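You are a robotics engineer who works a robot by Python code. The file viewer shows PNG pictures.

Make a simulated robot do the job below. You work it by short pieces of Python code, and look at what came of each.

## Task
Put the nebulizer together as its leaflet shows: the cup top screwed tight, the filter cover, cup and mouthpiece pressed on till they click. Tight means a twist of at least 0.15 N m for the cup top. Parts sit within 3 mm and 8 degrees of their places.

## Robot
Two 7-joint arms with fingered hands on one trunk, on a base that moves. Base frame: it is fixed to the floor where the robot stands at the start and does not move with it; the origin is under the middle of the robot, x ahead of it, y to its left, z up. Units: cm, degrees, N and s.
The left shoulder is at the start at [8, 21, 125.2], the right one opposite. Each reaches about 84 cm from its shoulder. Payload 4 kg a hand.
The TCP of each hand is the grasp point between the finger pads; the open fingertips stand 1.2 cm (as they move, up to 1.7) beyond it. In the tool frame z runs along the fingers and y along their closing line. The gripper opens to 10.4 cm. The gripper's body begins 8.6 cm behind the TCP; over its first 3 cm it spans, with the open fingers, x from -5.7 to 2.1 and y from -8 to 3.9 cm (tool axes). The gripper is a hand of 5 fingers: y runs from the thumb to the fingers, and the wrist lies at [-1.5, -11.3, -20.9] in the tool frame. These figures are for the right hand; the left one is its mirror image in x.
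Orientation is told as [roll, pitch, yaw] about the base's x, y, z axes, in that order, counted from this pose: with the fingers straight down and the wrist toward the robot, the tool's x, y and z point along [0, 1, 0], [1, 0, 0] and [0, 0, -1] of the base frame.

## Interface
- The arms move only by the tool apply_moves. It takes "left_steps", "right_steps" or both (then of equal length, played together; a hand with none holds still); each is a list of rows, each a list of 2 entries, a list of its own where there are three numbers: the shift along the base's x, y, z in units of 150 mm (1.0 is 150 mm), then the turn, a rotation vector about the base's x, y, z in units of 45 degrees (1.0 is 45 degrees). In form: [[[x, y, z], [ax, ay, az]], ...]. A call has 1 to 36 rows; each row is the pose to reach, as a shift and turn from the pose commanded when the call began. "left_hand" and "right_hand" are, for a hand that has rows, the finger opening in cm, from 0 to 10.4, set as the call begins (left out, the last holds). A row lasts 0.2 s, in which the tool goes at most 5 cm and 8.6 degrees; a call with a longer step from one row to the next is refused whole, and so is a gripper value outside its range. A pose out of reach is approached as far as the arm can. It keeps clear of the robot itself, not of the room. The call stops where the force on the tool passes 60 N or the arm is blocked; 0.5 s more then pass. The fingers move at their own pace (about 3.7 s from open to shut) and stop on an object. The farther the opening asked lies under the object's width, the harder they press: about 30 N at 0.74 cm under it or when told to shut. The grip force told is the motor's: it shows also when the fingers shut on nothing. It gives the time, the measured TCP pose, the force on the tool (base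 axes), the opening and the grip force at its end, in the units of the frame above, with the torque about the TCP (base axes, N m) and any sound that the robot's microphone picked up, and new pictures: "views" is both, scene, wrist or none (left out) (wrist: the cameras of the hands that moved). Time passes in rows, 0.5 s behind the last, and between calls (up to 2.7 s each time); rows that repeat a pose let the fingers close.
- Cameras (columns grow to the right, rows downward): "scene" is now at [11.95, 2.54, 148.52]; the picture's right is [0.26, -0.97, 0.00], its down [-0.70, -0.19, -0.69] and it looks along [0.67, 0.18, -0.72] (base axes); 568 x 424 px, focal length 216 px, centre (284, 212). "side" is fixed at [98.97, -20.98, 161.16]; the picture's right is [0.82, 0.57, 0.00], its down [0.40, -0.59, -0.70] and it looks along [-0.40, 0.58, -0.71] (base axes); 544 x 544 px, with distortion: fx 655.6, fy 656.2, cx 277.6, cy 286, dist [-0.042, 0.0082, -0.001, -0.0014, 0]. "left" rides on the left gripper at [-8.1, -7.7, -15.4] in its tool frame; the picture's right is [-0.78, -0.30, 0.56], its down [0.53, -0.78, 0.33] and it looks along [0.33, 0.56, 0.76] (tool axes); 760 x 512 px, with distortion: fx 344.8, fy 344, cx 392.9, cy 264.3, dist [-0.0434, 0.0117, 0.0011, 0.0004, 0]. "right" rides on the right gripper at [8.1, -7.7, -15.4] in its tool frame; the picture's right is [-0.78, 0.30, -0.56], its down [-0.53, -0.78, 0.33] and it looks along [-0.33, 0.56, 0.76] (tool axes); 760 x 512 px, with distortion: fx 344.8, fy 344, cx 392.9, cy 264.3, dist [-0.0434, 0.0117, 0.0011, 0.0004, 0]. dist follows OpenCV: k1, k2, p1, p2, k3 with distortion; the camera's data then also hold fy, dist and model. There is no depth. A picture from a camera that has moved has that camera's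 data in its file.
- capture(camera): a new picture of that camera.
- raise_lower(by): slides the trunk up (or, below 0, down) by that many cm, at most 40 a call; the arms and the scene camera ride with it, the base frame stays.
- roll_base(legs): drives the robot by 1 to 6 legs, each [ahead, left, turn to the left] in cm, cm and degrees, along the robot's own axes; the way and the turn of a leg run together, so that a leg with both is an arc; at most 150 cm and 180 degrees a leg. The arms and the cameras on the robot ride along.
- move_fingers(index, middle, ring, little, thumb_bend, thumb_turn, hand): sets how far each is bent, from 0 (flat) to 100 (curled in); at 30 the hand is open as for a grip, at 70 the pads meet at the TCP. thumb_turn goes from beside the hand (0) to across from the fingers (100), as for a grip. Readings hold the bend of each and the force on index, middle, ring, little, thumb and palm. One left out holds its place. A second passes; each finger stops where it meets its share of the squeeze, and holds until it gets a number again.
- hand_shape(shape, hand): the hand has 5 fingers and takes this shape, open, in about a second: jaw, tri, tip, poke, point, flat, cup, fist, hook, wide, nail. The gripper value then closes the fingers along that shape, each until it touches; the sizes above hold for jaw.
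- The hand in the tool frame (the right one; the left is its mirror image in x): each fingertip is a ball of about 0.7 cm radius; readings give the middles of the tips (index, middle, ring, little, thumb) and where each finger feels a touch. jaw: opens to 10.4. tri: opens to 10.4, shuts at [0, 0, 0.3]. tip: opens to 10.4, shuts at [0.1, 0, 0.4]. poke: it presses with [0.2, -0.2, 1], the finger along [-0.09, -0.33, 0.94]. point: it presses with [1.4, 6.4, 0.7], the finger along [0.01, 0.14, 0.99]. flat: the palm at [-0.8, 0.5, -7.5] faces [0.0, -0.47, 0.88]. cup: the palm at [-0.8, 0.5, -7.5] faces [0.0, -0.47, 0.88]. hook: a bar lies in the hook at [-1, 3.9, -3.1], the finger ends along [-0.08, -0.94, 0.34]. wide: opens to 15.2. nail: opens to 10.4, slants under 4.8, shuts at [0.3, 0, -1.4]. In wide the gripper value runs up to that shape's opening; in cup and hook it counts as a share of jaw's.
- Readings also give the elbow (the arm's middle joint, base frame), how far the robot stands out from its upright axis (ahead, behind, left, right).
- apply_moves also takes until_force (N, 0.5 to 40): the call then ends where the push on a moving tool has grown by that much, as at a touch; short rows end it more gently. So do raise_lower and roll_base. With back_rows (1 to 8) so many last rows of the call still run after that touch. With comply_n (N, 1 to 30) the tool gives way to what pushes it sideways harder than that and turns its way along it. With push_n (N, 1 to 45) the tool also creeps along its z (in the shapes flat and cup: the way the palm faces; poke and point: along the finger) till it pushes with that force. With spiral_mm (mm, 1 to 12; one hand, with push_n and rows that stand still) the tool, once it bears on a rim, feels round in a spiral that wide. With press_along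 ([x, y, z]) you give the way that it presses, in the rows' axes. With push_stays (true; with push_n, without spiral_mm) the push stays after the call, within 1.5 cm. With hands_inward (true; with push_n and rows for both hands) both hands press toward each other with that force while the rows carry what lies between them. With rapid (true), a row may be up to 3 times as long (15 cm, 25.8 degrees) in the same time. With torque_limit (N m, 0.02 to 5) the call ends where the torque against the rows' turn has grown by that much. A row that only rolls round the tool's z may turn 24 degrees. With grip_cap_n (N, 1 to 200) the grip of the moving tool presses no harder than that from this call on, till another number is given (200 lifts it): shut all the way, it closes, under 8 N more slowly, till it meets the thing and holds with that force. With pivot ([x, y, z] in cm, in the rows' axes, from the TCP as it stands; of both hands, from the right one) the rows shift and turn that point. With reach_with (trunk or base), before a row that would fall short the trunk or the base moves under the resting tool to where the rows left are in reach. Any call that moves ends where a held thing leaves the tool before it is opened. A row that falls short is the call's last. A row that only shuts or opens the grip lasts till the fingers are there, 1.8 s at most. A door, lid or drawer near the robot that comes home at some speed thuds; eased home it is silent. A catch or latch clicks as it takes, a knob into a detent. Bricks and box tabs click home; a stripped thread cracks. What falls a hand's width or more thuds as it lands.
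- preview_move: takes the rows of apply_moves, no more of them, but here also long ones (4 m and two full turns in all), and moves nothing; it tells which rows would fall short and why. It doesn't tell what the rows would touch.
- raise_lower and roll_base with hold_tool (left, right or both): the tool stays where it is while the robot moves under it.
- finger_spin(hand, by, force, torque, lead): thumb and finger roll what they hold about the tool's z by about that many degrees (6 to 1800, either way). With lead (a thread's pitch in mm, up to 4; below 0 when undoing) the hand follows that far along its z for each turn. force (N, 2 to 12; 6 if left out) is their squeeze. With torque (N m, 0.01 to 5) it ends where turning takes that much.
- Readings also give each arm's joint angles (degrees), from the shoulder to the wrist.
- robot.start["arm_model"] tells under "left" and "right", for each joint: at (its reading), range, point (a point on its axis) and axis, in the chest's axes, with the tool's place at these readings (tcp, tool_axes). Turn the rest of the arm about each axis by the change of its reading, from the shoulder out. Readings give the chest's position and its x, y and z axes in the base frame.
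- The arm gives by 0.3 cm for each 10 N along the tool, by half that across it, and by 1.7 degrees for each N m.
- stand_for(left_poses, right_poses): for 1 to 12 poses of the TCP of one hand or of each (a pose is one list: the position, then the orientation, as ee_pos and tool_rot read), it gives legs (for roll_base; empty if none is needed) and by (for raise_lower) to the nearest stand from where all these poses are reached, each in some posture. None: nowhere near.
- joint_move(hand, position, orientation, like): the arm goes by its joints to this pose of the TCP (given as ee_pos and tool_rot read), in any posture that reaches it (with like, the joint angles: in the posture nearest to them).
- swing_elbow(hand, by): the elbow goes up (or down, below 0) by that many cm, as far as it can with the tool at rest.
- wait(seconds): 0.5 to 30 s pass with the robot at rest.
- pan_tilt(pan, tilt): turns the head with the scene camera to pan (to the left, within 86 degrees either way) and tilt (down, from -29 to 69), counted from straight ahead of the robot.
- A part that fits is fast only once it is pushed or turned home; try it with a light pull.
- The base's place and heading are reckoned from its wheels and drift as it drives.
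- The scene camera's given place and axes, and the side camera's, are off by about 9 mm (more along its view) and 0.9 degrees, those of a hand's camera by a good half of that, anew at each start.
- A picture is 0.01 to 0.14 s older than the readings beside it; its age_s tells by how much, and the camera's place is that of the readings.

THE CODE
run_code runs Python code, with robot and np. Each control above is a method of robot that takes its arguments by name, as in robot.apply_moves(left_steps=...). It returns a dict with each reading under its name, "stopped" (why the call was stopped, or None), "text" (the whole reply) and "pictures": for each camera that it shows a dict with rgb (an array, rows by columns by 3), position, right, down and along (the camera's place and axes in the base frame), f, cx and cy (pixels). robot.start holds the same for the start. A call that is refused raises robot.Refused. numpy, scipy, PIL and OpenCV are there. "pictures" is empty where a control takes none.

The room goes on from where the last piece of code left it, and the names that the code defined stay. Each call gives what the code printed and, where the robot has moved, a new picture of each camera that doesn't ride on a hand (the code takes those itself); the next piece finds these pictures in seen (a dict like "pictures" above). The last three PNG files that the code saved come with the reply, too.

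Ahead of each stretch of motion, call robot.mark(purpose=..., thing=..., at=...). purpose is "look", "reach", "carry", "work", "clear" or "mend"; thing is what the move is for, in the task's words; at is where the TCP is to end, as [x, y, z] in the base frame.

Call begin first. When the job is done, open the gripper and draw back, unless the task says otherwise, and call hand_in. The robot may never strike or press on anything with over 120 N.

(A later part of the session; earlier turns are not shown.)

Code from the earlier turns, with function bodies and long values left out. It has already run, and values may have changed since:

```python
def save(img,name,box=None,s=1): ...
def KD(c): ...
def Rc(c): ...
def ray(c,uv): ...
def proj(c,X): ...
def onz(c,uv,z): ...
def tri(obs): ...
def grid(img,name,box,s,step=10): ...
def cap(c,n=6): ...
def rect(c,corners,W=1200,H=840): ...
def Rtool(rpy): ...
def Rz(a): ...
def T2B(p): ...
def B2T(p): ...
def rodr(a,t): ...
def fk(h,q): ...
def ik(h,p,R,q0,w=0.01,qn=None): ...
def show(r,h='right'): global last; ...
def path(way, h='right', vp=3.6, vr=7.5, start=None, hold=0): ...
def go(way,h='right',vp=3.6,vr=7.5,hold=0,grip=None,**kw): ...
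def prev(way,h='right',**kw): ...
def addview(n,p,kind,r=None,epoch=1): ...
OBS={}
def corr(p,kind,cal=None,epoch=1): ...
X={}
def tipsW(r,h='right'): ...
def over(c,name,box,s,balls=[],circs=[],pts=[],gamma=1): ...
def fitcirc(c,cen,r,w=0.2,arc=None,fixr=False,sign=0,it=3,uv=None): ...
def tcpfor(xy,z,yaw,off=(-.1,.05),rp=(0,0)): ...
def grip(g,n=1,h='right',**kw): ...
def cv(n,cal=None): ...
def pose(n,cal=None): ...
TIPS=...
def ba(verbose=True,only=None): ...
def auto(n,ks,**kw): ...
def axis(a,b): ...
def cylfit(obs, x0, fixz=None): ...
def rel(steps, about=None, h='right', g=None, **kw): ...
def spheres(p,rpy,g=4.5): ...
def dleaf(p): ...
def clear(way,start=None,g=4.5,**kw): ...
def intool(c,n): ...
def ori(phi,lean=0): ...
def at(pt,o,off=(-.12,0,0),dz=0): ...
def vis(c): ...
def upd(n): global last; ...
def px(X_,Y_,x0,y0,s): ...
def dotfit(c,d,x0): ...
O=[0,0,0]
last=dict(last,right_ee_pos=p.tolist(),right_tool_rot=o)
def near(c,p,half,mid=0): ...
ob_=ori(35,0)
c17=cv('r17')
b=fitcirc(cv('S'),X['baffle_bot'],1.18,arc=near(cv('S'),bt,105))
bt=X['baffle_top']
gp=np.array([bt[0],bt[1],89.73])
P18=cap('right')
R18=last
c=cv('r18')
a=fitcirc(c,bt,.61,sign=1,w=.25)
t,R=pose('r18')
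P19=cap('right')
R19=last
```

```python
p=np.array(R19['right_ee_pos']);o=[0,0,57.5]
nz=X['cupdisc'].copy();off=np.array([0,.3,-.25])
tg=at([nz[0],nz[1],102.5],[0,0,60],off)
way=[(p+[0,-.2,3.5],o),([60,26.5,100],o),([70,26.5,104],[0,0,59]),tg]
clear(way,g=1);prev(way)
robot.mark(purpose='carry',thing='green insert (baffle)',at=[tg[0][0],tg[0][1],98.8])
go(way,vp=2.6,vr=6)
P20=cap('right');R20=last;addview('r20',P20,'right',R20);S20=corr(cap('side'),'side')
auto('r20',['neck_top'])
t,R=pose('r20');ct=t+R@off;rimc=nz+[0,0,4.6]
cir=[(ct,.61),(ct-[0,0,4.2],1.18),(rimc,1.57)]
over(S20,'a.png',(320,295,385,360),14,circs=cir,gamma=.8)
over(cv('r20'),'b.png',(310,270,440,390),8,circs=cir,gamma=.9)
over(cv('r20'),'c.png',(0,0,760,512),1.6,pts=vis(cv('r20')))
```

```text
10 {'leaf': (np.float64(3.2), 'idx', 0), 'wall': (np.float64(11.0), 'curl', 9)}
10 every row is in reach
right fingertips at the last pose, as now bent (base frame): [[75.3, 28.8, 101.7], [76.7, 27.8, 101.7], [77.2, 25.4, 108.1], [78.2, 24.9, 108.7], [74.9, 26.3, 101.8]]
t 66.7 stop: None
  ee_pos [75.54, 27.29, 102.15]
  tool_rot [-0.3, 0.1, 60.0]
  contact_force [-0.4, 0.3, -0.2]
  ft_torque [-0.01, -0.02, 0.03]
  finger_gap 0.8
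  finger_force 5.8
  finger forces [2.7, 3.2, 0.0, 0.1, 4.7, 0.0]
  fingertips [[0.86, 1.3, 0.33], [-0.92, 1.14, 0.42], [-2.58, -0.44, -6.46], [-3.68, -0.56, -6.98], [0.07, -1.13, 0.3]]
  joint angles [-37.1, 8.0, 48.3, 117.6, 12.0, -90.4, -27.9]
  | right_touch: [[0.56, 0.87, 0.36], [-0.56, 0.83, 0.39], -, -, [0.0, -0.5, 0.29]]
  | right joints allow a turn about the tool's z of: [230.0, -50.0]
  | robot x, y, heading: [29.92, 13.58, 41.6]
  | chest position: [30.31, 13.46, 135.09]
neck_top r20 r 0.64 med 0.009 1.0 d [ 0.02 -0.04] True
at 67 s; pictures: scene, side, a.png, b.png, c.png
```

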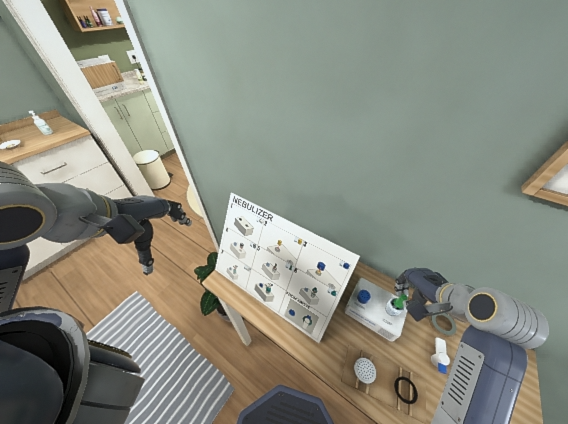

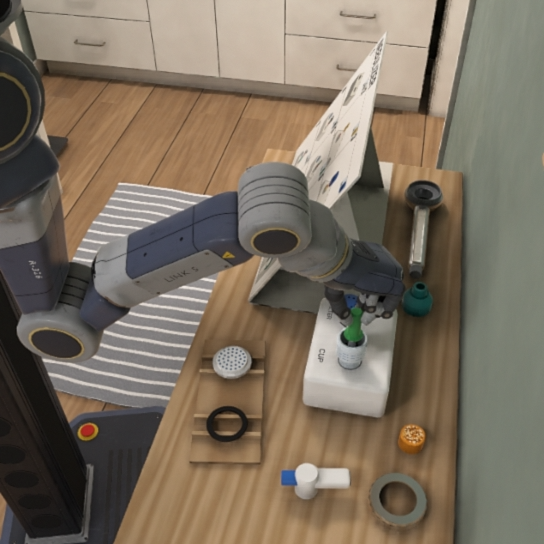

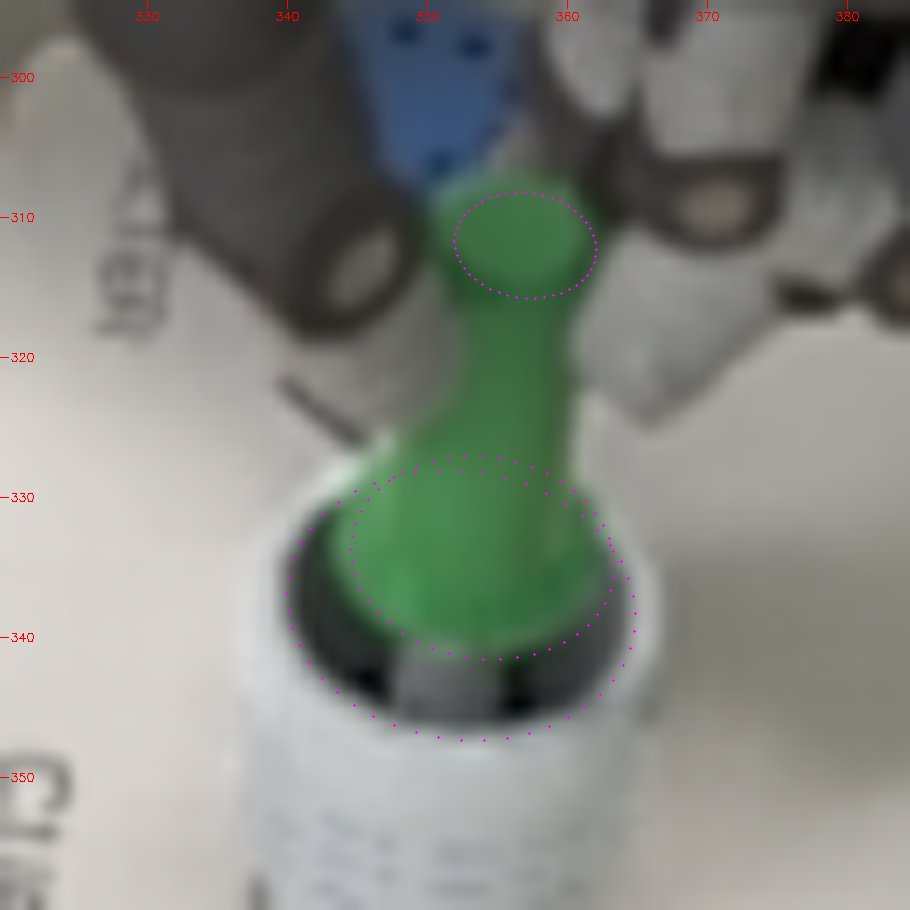

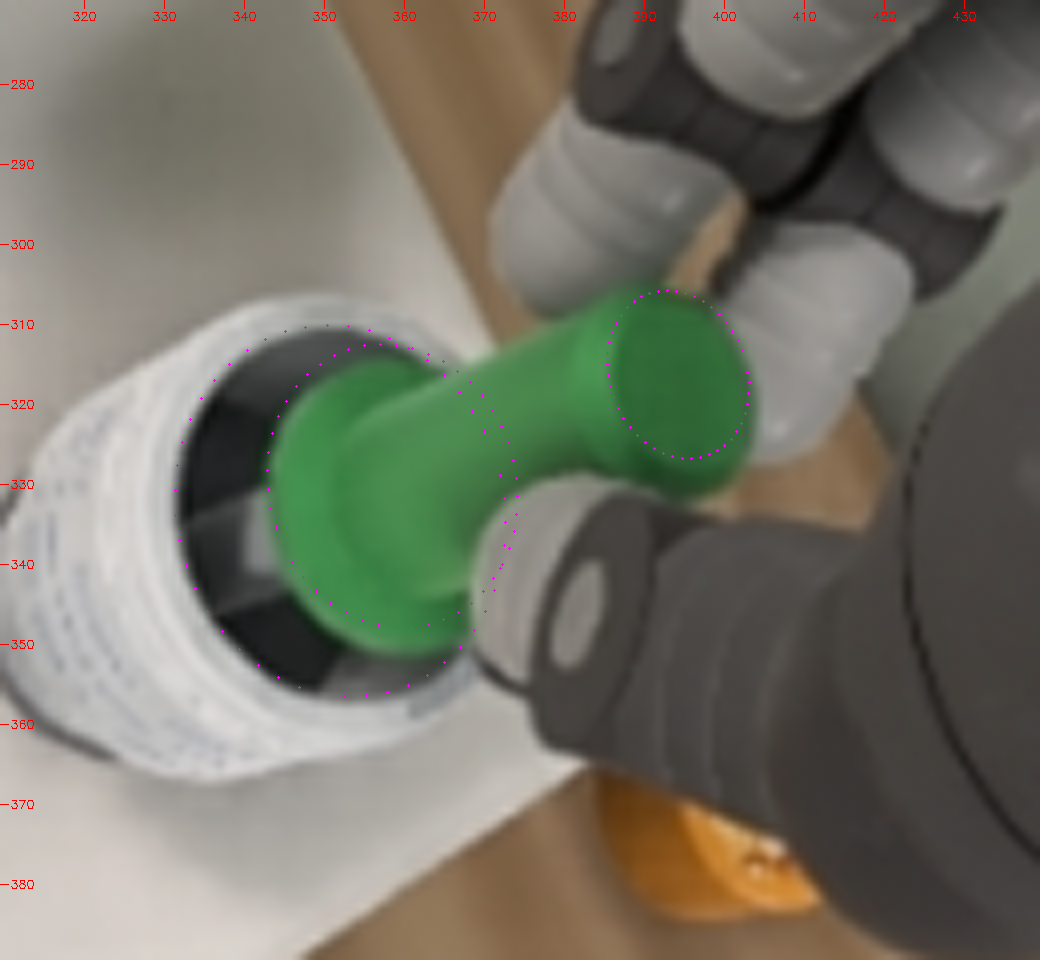

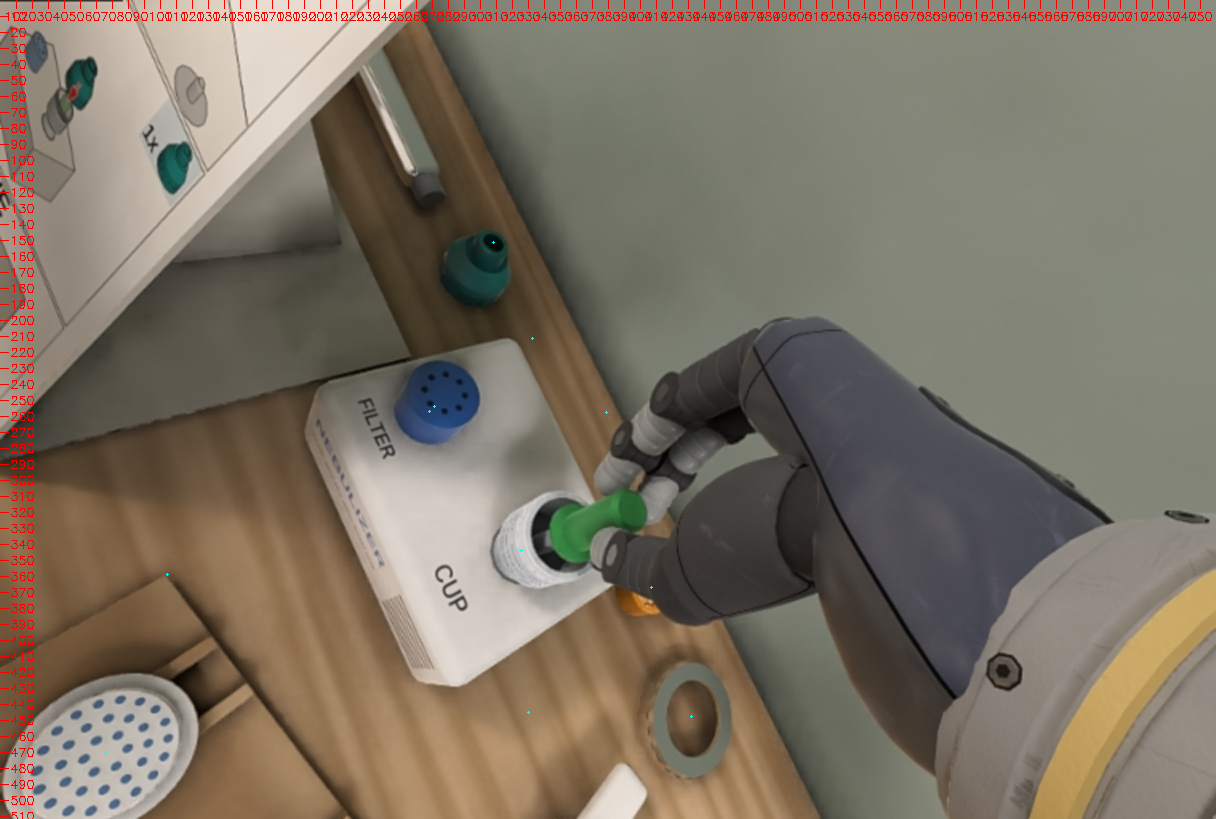

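```python
def two(ca,cb,p,r,ha=110,hb=110,sign=0,w=.25,fixr=False):
    a=fitcirc(ca,p,r,arc=near(ca,p,ha),sign=sign,w=w,fixr=fixr);b=fitcirc(cb,p,r,arc=near(cb,p,hb),sign=sign,w=w,fixr=fixr)
    T=tri([(ca,proj(ca,a[0])),(cb,proj(cb,b[0]))]);print(T,'r',round(a[1],2),round(b[1],2),'med',round(a[2],3),round(b[2],3));return T[0]
c20=cv('r20')
rimc=two(c20,S20,rimc,1.57,sign=1)
fl=two(c20,S20,ct-[.1,.1,4.2],1.18,100,95,sign=0)
tp=tri([(c20,px(685,383,310,270,8)),(S20,px(512,236,320,295,14))]);print(tp)
```

```text
(array([75.55, 27.43, 97.64]), [0.01, 0.01]) r 1.58 1.55 med 0.007 0.008
(array([75.59, 27.37, 98.41]), [0.04, 0.04]) r 1.22 1.25 med 0.01 0.019
(array([ 75.6 ,  27.45, 102.57]), [0.01, 0.01])
at 67 s; pictures: none, as the robot has not moved
```

```python
ab=fl-pose('r20')[0]
d=np.array([-.04,.06,0]);rv=np.array([1.0,0,0])
st=[(d*.5+[0,0,-.25],rv*.5)]+[(d+[0,0,-z],rv) for z in (.7,1.1,1.4,1.7,2.05,2.45,2.85,3.15,3.35,3.5,3.62)]
rel(st,ab,until_force=2.5)
P21=cap('right');R21=last;addview('r21',P21,'right',R21);S21=corr(cap('side'),'side')
cir=[(rimc+[0,0,1.42],.61),(rimc,1.57)]
over(S21,'a.png',(320,305,385,370),14,circs=cir,gamma=.8)
over(cv('r21'),'b.png',(310,270,440,390),8,circs=cir,gamma=.9)
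```

```text
t 69.5 stop: stopped in row 11 (right hand): the force on the tool changed by as much as was asked; the commanded pose now lies on the row's line, as far along as the tool got
  ee_pos [75.53, 27.19, 98.75]
  tool_rot [0.3, -0.7, 60.0]
  contact_force [0.5, 0.2, 1.6]
  ft_torque [0.0, 0.06, -0.04]
  finger_gap 1.0
  finger_force 6.7
  finger forces [3.8, 3.6, 0.1, 0.0, 7.5, 0.0]
  fingertips [[0.86, 1.3, 0.33], [-0.92, 1.14, 0.42], [-2.58, -0.44, -6.46], [-3.68, -0.56, -6.98], [0.07, -1.13, 0.3]]
  joint angles [-38.3, 1.1, 47.6, 114.3, 16.3, -81.2, -25.6]
  | right_touch: [[0.6, 0.93, 0.33], [-0.5, 0.75, 0.4], -, -, [0.26, -0.75, 0.5]]
  | right joints allow a turn about the tool's z of: [230.0, -60.0]
  | robot x, y, heading: [29.92, 13.58, 41.6]
  | chest position: [30.27, 13.42, 135.09]
  | stopped in row 11 (right hand): the force on the tool changed by as much as was asked; the commanded pose now lies on the row's line, as far along as the tool got
at 69 s; pictures: scene, side, a.png, b.png
```

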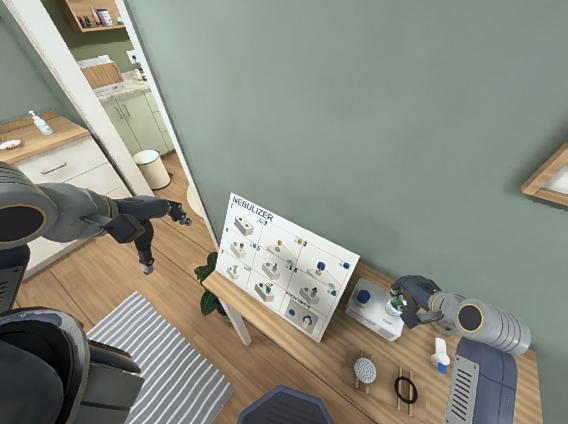

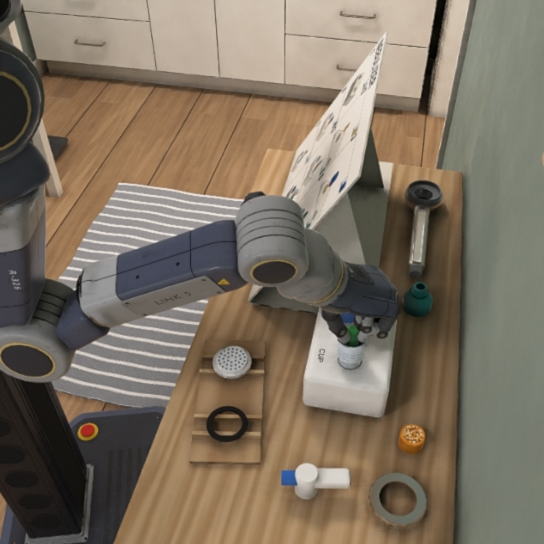

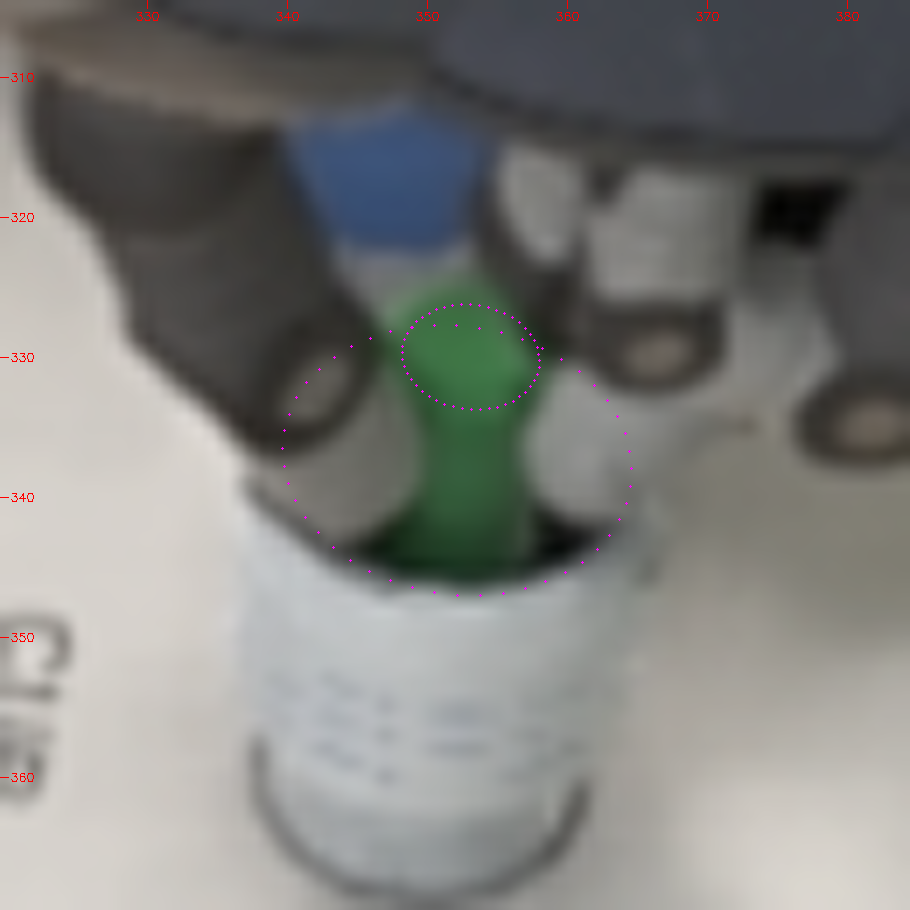

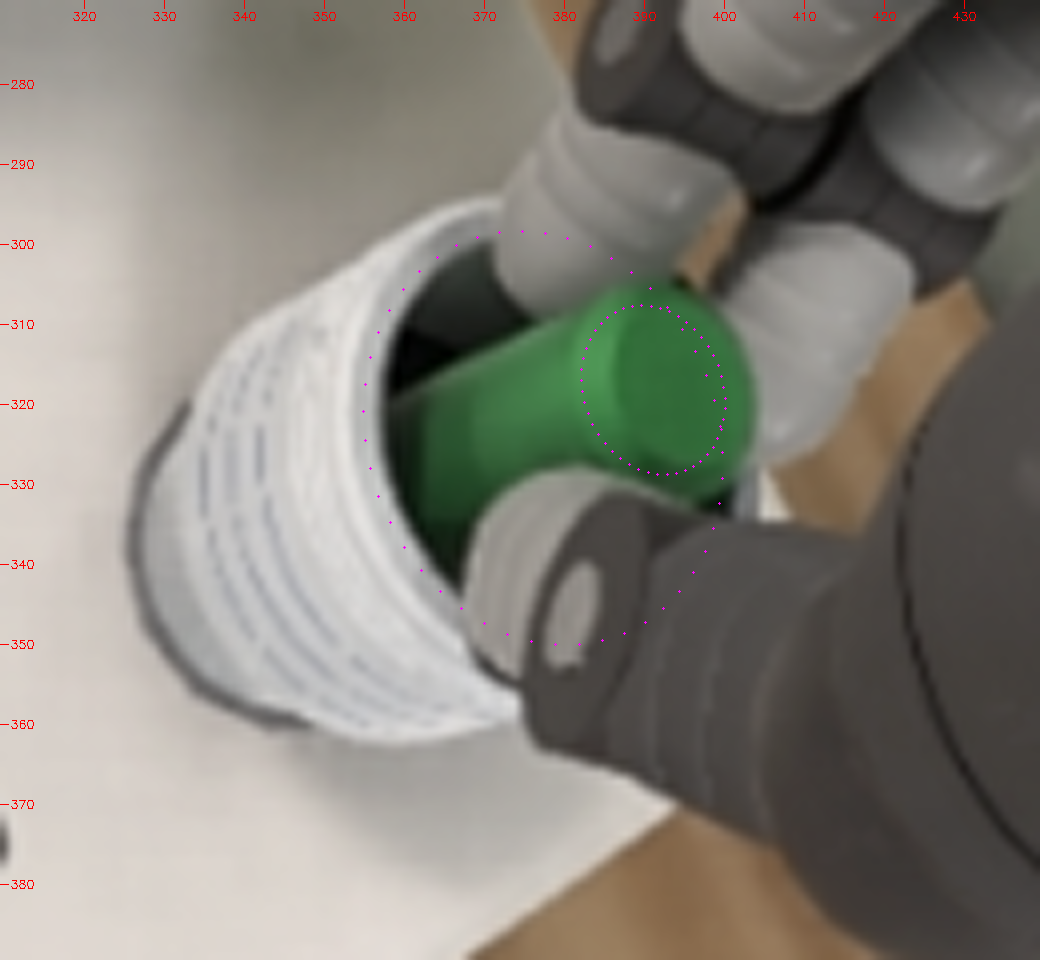

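```python
nk=X['neck_top']
print('handle end',B2T(tri([(cv('r7'),(589/1.7,316/1.7)),(cv('r1'),(77/1.6,155/1.6)),(cv('r12'),(572/1.7,203/1.7))])[0]))
tb=np.array([nk[0],nk[1],85.85])
cir=[(tb,2.3),(tb+[0,0,1.8],2.25),(tb+[0,0,3],1.3),(nk,1.0)]
over(cv('r7'),'a.png',(300,210,395,295),10,circs=cir,gamma=.6)
over(cv('r12'),'b.png',(290,130,385,215),10,circs=cir,gamma=.6)
ot=ori(90,0);gp=np.array([nk[0],nk[1],87.35])
p=last['right_ee_pos'];o=last['right_tool_rot']
way=[([p[0],p[1],101.8],[0,0,63]),(T2B([85.5,-.5,101.5]),[0,0,88]),(T2B([88.8,7,96.5]),ot),(T2B([89,12.8,93.8]),ot),at(gp,ot,dz=5.2)]
clear(way+[at(gp,ot)],g=6,vp=1);prev(way+[at(gp,ot)])
```

```text
handle end [88.12127017 20.44362842 87.22      ]
35 {'leaf': (np.float64(2.4), 'cam', 28), 'wall': (np.float64(0.3), 'wrist', 21)}
14 every row is in reach
right fingertips at the last pose, as now bent (base frame): [[74.9, 48.7, 87.0], [76.7, 49.2, 87.0], [78.7, 48.4, 93.9], [79.9, 48.7, 94.4], [76.7, 46.8, 87.1]]
at 69 s; pictures: scene, side, a.png, b.png
```

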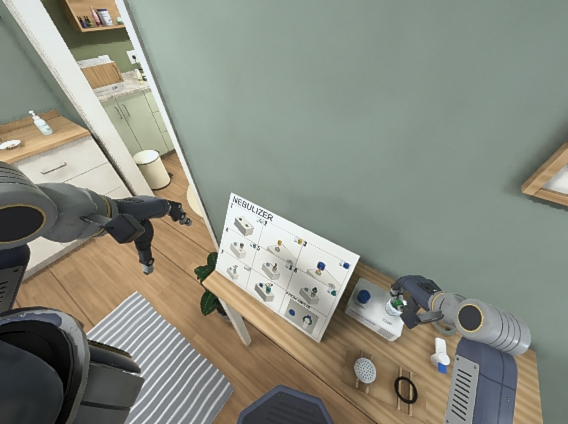

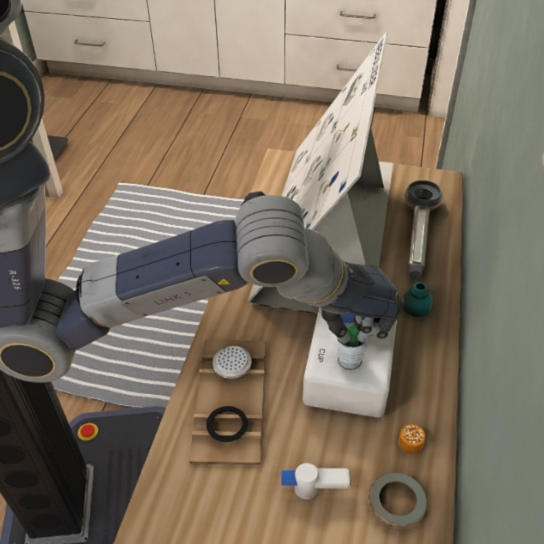

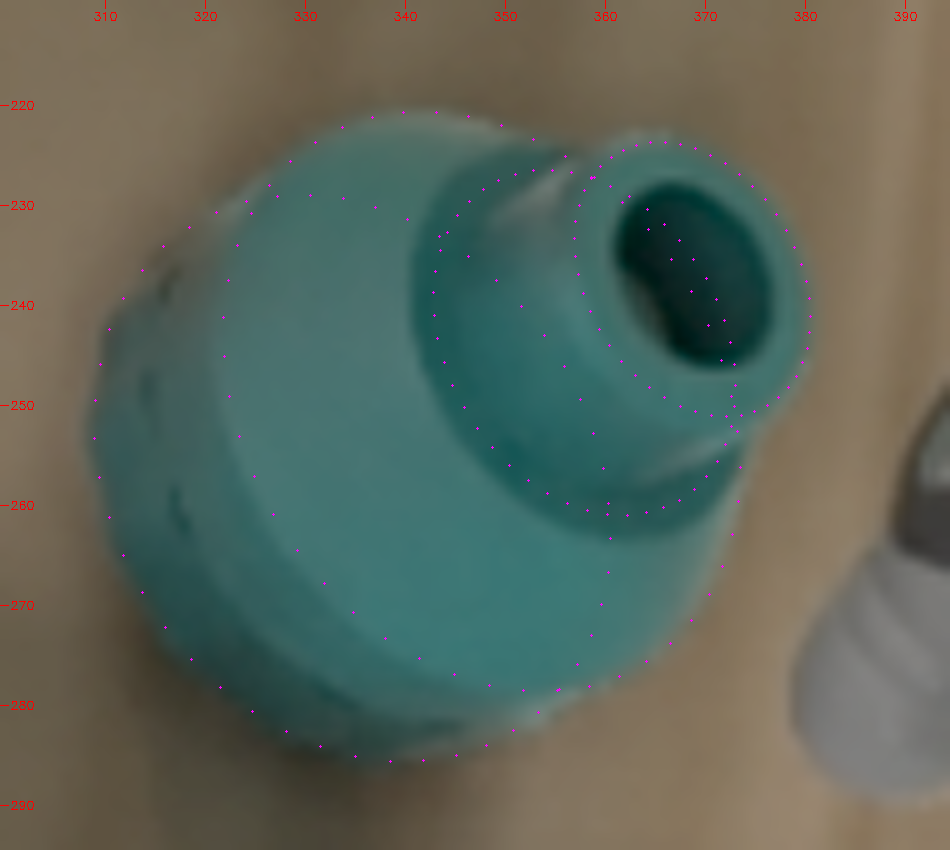

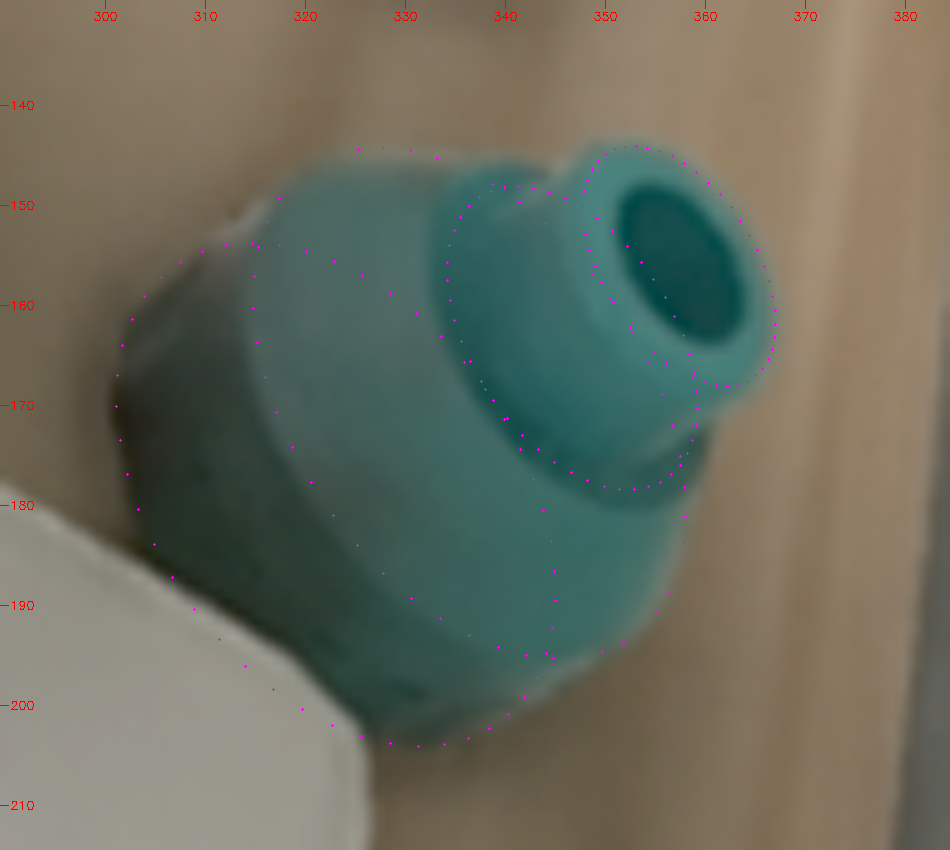

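```python
ot=ori(88,0);gp=np.array([nk[0],nk[1],87.2])
robot.mark(purpose='clear',thing='green insert (baffle)',at=[75.5,27.2,101.8])
rel([([0,0,.05],O),([0,0,.1],O),([0,0,.15],O)],g=5.7)
p=last['right_ee_pos']
way=[([p[0],p[1],101.8],[0,0,63]),(T2B([85.5,-.5,101.5]),[0,0,88]),(T2B([88.8,7,96.5]),ot),(T2B([89,12.8,93.8]),ot),at(gp,ot,off=(0,0,0),dz=5.2)]
robot.mark(purpose='reach',thing='cup top',at=at(gp,ot)[0])
go(way,vp=2.2,vr=6)
P22=cap('right');R22=last;addview('r22',P22,'right',R22);S22=corr(cap('side'),'side')
auto('r22',['neck_top'])
cir=[(rimc+[0,0,1.42],.61),(rimc,1.57)]
over(S22,'a.png',(320,305,385,370),12,circs=cir,gamma=.8)
over(cv('r22'),'b.png',(0,0,760,512),1.7,pts=vis(cv('r22')),gamma=.7)
```

```text
t 71.7 stop: None
  ee_pos [75.33, 27.34, 98.95]
  tool_rot [0.1, -0.9, 60.1]
  contact_force [0.2, 0.0, 0.1]
  ft_torque [0.02, -0.01, 0.02]
  finger_gap 5.64
  finger_force 0.0
  finger forces [0.0, 0.0, 0.0, 0.0, 0.1, 0.0]
  fingertips [[1.0, 3.53, 0.41], [-0.84, 3.5, 0.41], [-2.55, -0.74, -5.63], [-3.72, -0.84, -6.1], [-0.05, -3.7, 0.3]]
  joint angles [-38.3, 1.3, 47.6, 114.4, 16.2, -81.4, -25.6]
  | right joints allow a turn about the tool's z of: [230.0, -60.0]
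  | robot x, y, heading: [29.92, 13.58, 41.6]
  | chest position: [30.3, 13.43, 135.09]
t 75.2 stop: None
  ee_pos [76.49, 47.69, 92.33]
  tool_rot [0.3, 0.3, 110.3]
  contact_force [0.2, -0.4, 0.3]
  ft_torque [0.0, -0.04, 0.0]
  finger_gap 5.64
  finger_force 0.1
  finger forces [0.1, 0.0, 0.1, 0.1, 0.1, 0.0]
  fingertips [[1.0, 3.53, 0.41], [-0.84, 3.5, 0.41], [-2.55, -0.74, -5.63], [-3.72, -0.84, -6.1], [-0.05, -3.7, 0.3]]
  joint angles [-22.4, 41.5, 34.1, 54.0, 13.8, -80.6, -76.4]
  | right joints allow a turn about the tool's z of: [160.0, -40.0]
  | robot x, y, heading: [29.92, 13.58, 41.6]
  | chest position: [30.47, 13.58, 135.11]
neck_top r22 r 0.67 med 0.007 1.0 d [-0.03 -0.02] True
at 75 s; pictures: scene, side, a.png, b.png
```

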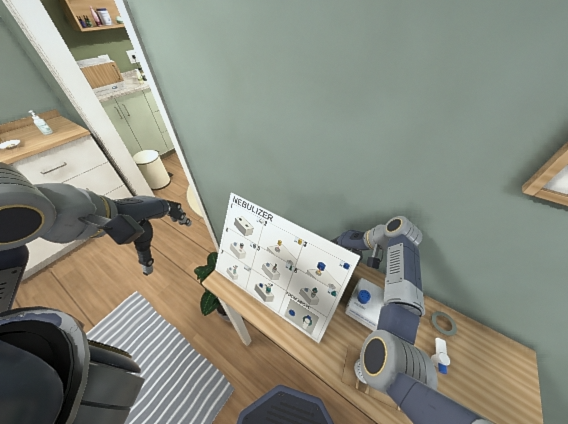

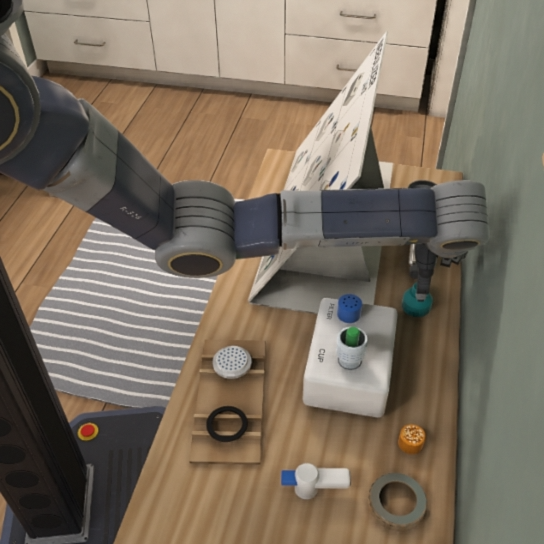

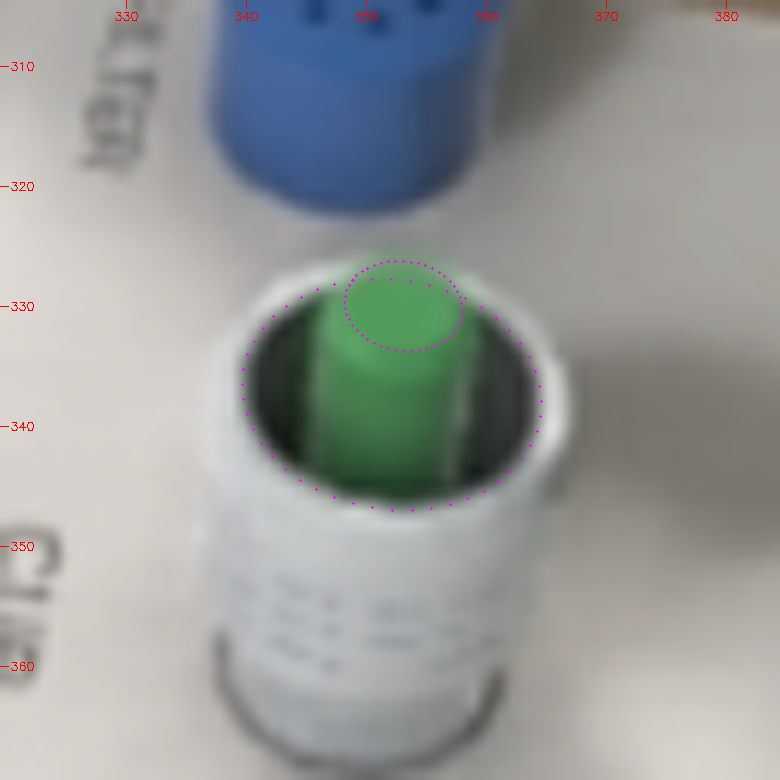

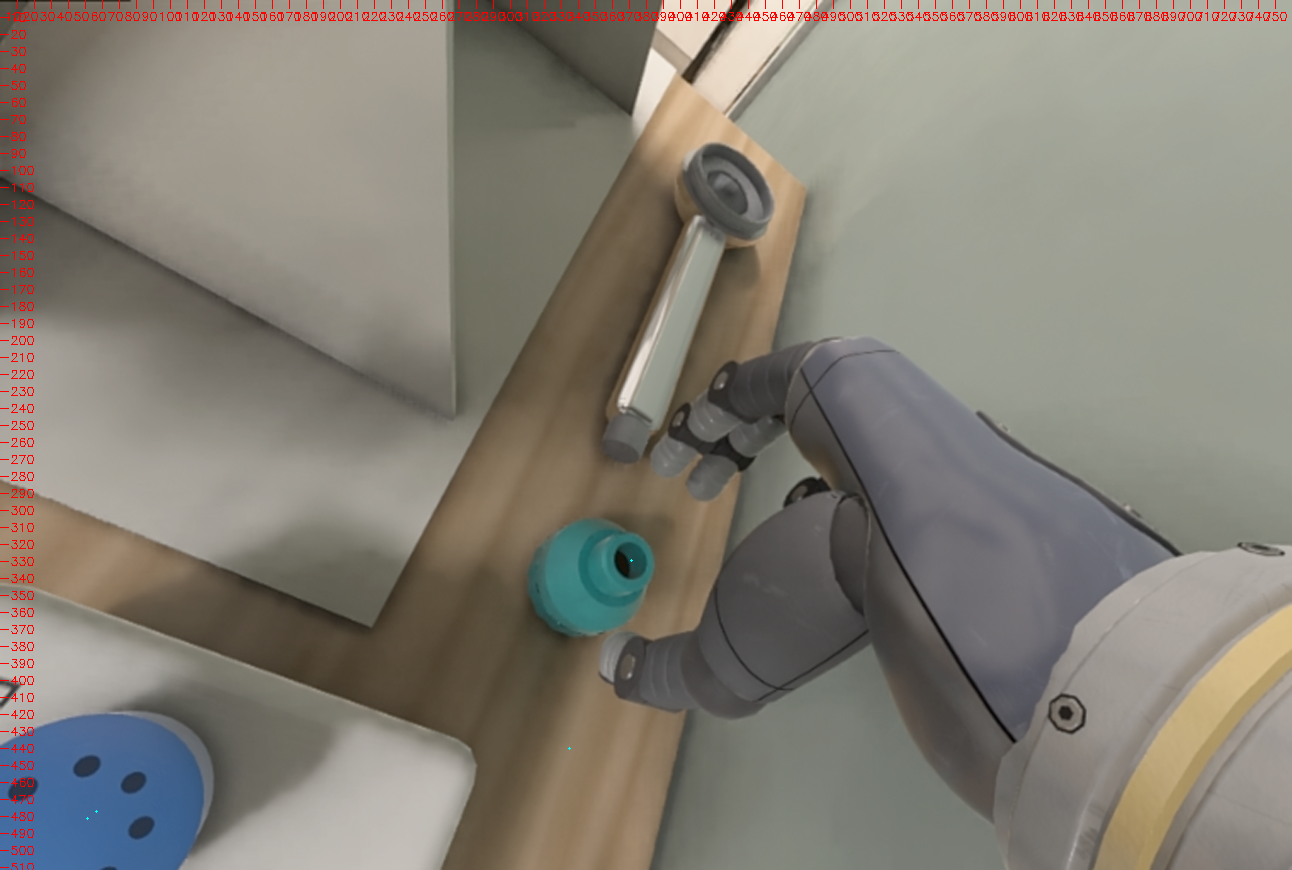

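```python
gp=np.array([nk[0]-.03,nk[1]-.02,87.2])
go([at(gp,ot,off=(0,0,0))],vp=.9,until_force=4)
P23=cap('right');R23=last;addview('r23',P23,'right',R23)
over(cv('r23'),'a.png',(320,240,470,400),5,pts=vis(cv('r23')),gamma=.7)
if not R23['stopped']:
    grip(0,grip_cap_n=22)
    P24=cap('right');R24=last;addview('r24',P24,'right',R24)
    over(cv('r24'),'b.png',(320,240,470,400),5,pts=vis(cv('r24')),gamma=.7)
    p=np.array(last['right_ee_pos'])
    for ph in (120,135):
        way=[(p+[0,0,3],ot),(T2B([89,12.5,94.5]),ot),(T2B([88.5,6.5,99]),ot),(T2B([84.5,-.5,102]),ori((ph+88)/2)),at([rimc[0],rimc[1],101],ori(ph),(0,0,0))]
        clear(way,vp=1);prev(way)
```

```text
t 77.7 stop: None
  ee_pos [76.47, 47.84, 87.29]
  tool_rot [0.0, 0.0, 110.3]
  contact_force [0.0, -0.2, 0.6]
  ft_torque [-0.05, 0.0, 0.03]
  finger_gap 5.64
  finger_force 0.2
  finger forces [0.0, 0.0, 0.0, 0.0, 0.1, 0.0]
  fingertips [[1.0, 3.53, 0.41], [-0.84, 3.5, 0.41], [-2.55, -0.74, -5.63], [-3.72, -0.84, -6.1], [-0.05, -3.7, 0.3]]
  joint angles [-20.4, 40.8, 34.1, 44.5, 15.3, -71.8, -81.3]
  | right joints allow a turn about the tool's z of: [150.0, -30.0]
  | robot x, y, heading: [29.92, 13.58, 41.6]
  | chest position: [30.47, 13.57, 135.11]
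t 79.2 stop: None
  ee_pos [76.47, 47.88, 87.48]
  tool_rot [0.0, 0.0, 110.3]
  contact_force [-0.1, 0.3, 1.1]
  ft_torque [0.0, 0.0, 0.04]
  finger_gap 3.65
  finger_force 21.8
  finger forces [10.5, 9.4, 0.1, 0.1, 19.0, 0.0]
  fingertips [[0.91, 2.54, 0.41], [-0.94, 2.36, 0.34], [-2.51, -0.68, -6.01], [-3.63, -0.82, -6.56], [-0.09, -2.74, 0.29]]
  joint angles [-20.4, 40.7, 34.1, 44.6, 15.2, -71.9, -81.2]
  | right_touch: [[0.76, 2.19, 0.46], [-0.55, 2.07, 0.36], -, -, [0.11, -2.33, 0.37]]
  | right joints allow a turn about the tool's z of: [150.0, -30.0]
  | robot x, y, heading: [29.92, 13.58, 41.6]
  | chest position: [30.45, 13.55, 135.11]
31 {'leaf': (np.float64(2.5), 'cam', 4), 'wall': (np.float64(0.9), 'wrist', 1)}
11 every row is in reach
right fingertips at the last pose, as now bent (base frame): [[73.0, 28.2, 100.4], [74.3, 29.5, 100.5], [77.8, 28.8, 106.8], [78.5, 29.7, 107.4], [77.8, 25.7, 100.5]]
31 {'leaf': (np.float64(2.5), 'cam', 4), 'wall': (np.float64(0.9), 'wrist', 1)}
13 every row is in reach
right fingertips at the last pose, as now bent (base frame): [[72.9, 27.5, 100.4], [73.8, 29.0, 100.5], [77.3, 29.3, 106.8], [77.8, 30.3, 107.4], [78.2, 26.3, 100.5]]
at 79 s; pictures: scene, side, a.png, b.png
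```

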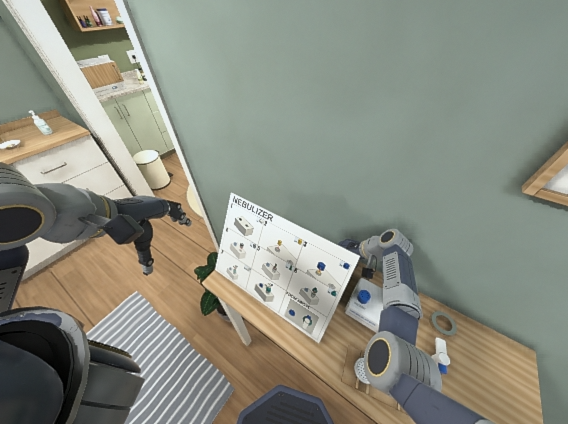

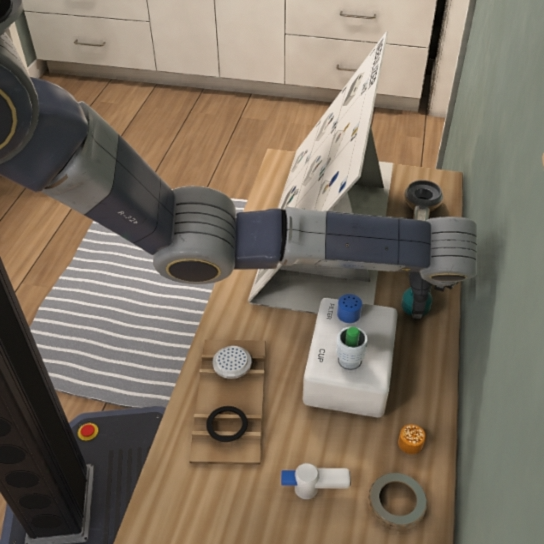

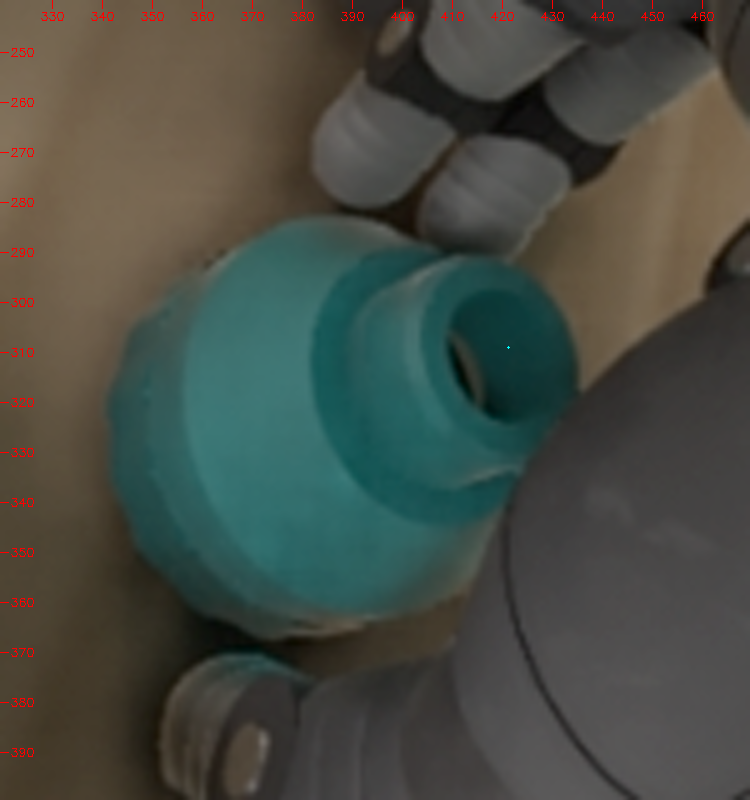

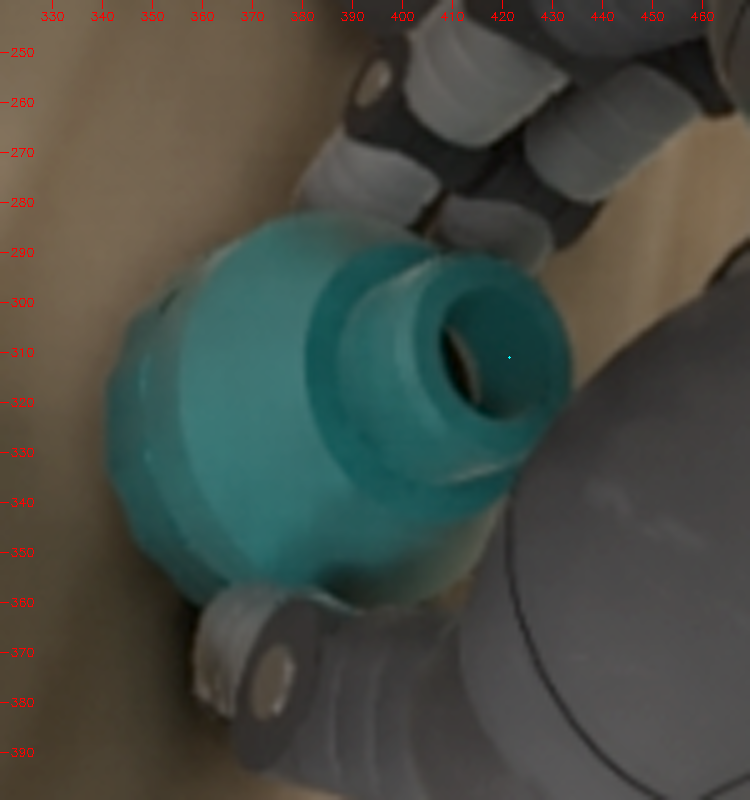

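```python
p=np.array([76.47,47.8,87.3]);last=dict(last,right_ee_pos=p.tolist())
ph=130
way=[(p+[0,0,3],ot),(T2B([89,12.5,94.5]),ot),(T2B([88.5,6.5,99.3]),ot),(T2B([84.5,-.5,102.3]),ori((ph+88)/2)),at([rimc[0],rimc[1],101.3],ori(ph),(0,-.1,0))]
robot.mark(purpose='carry',thing='cup top',at=[float(rimc[0]),float(rimc[1]),98.5])
go(way,vp=2.2,vr=6)
P25=cap('right');R25=last;addview('r25',P25,'right',R25);S25=corr(cap('side'),'side')
t,R=pose('r25');cb=t+R@[0,-.1,1.45]
cir=[(cb,2.3),(cb+[0,0,4.28],.66),(cb+[0,0,2.95],1.42),(rimc,1.57),(X['cupdisc'],1.56)]
over(S25,'a.png',(310,285,400,375),10,circs=cir,gamma=.8)
over(cv('r25'),'b.png',(295,270,445,390),7,circs=cir,gamma=.8)
over(cv('r25'),'c.png',(0,0,760,512),1.6,pts=vis(cv('r25')))
```

```text
t 83.8 stop: None
  ee_pos [75.56, 27.46, 101.41]
  tool_rot [-0.1, -0.3, 152.7]
  contact_force [1.0, -0.5, 1.0]
  ft_torque [0.02, -0.01, 0.0]
  finger_gap 3.56
  finger_force 22.7
  finger forces [10.3, 8.5, 0.1, 0.1, 18.8, 0.0]
  fingertips [[0.91, 2.54, 0.41], [-0.97, 2.47, 0.39], [-2.53, -0.52, -6.51], [-3.68, -0.58, -6.99], [-0.02, -2.78, 0.33]]
  joint angles [37.0, 38.2, -39.3, 79.8, 64.5, -115.3, -91.2]
  | right_touch: [[0.8, 2.08, 0.38], [-0.7, 1.98, 0.37], -, -, [0.11, -2.3, 0.43]]
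  | right joints allow a turn about the tool's z of: [170.0, -110.0]
  | robot x, y, heading: [29.92, 13.58, 41.6]
  | chest position: [30.41, 13.5, 135.22]
at 84 s; pictures: scene, side, a.png, b.png, c.png
```

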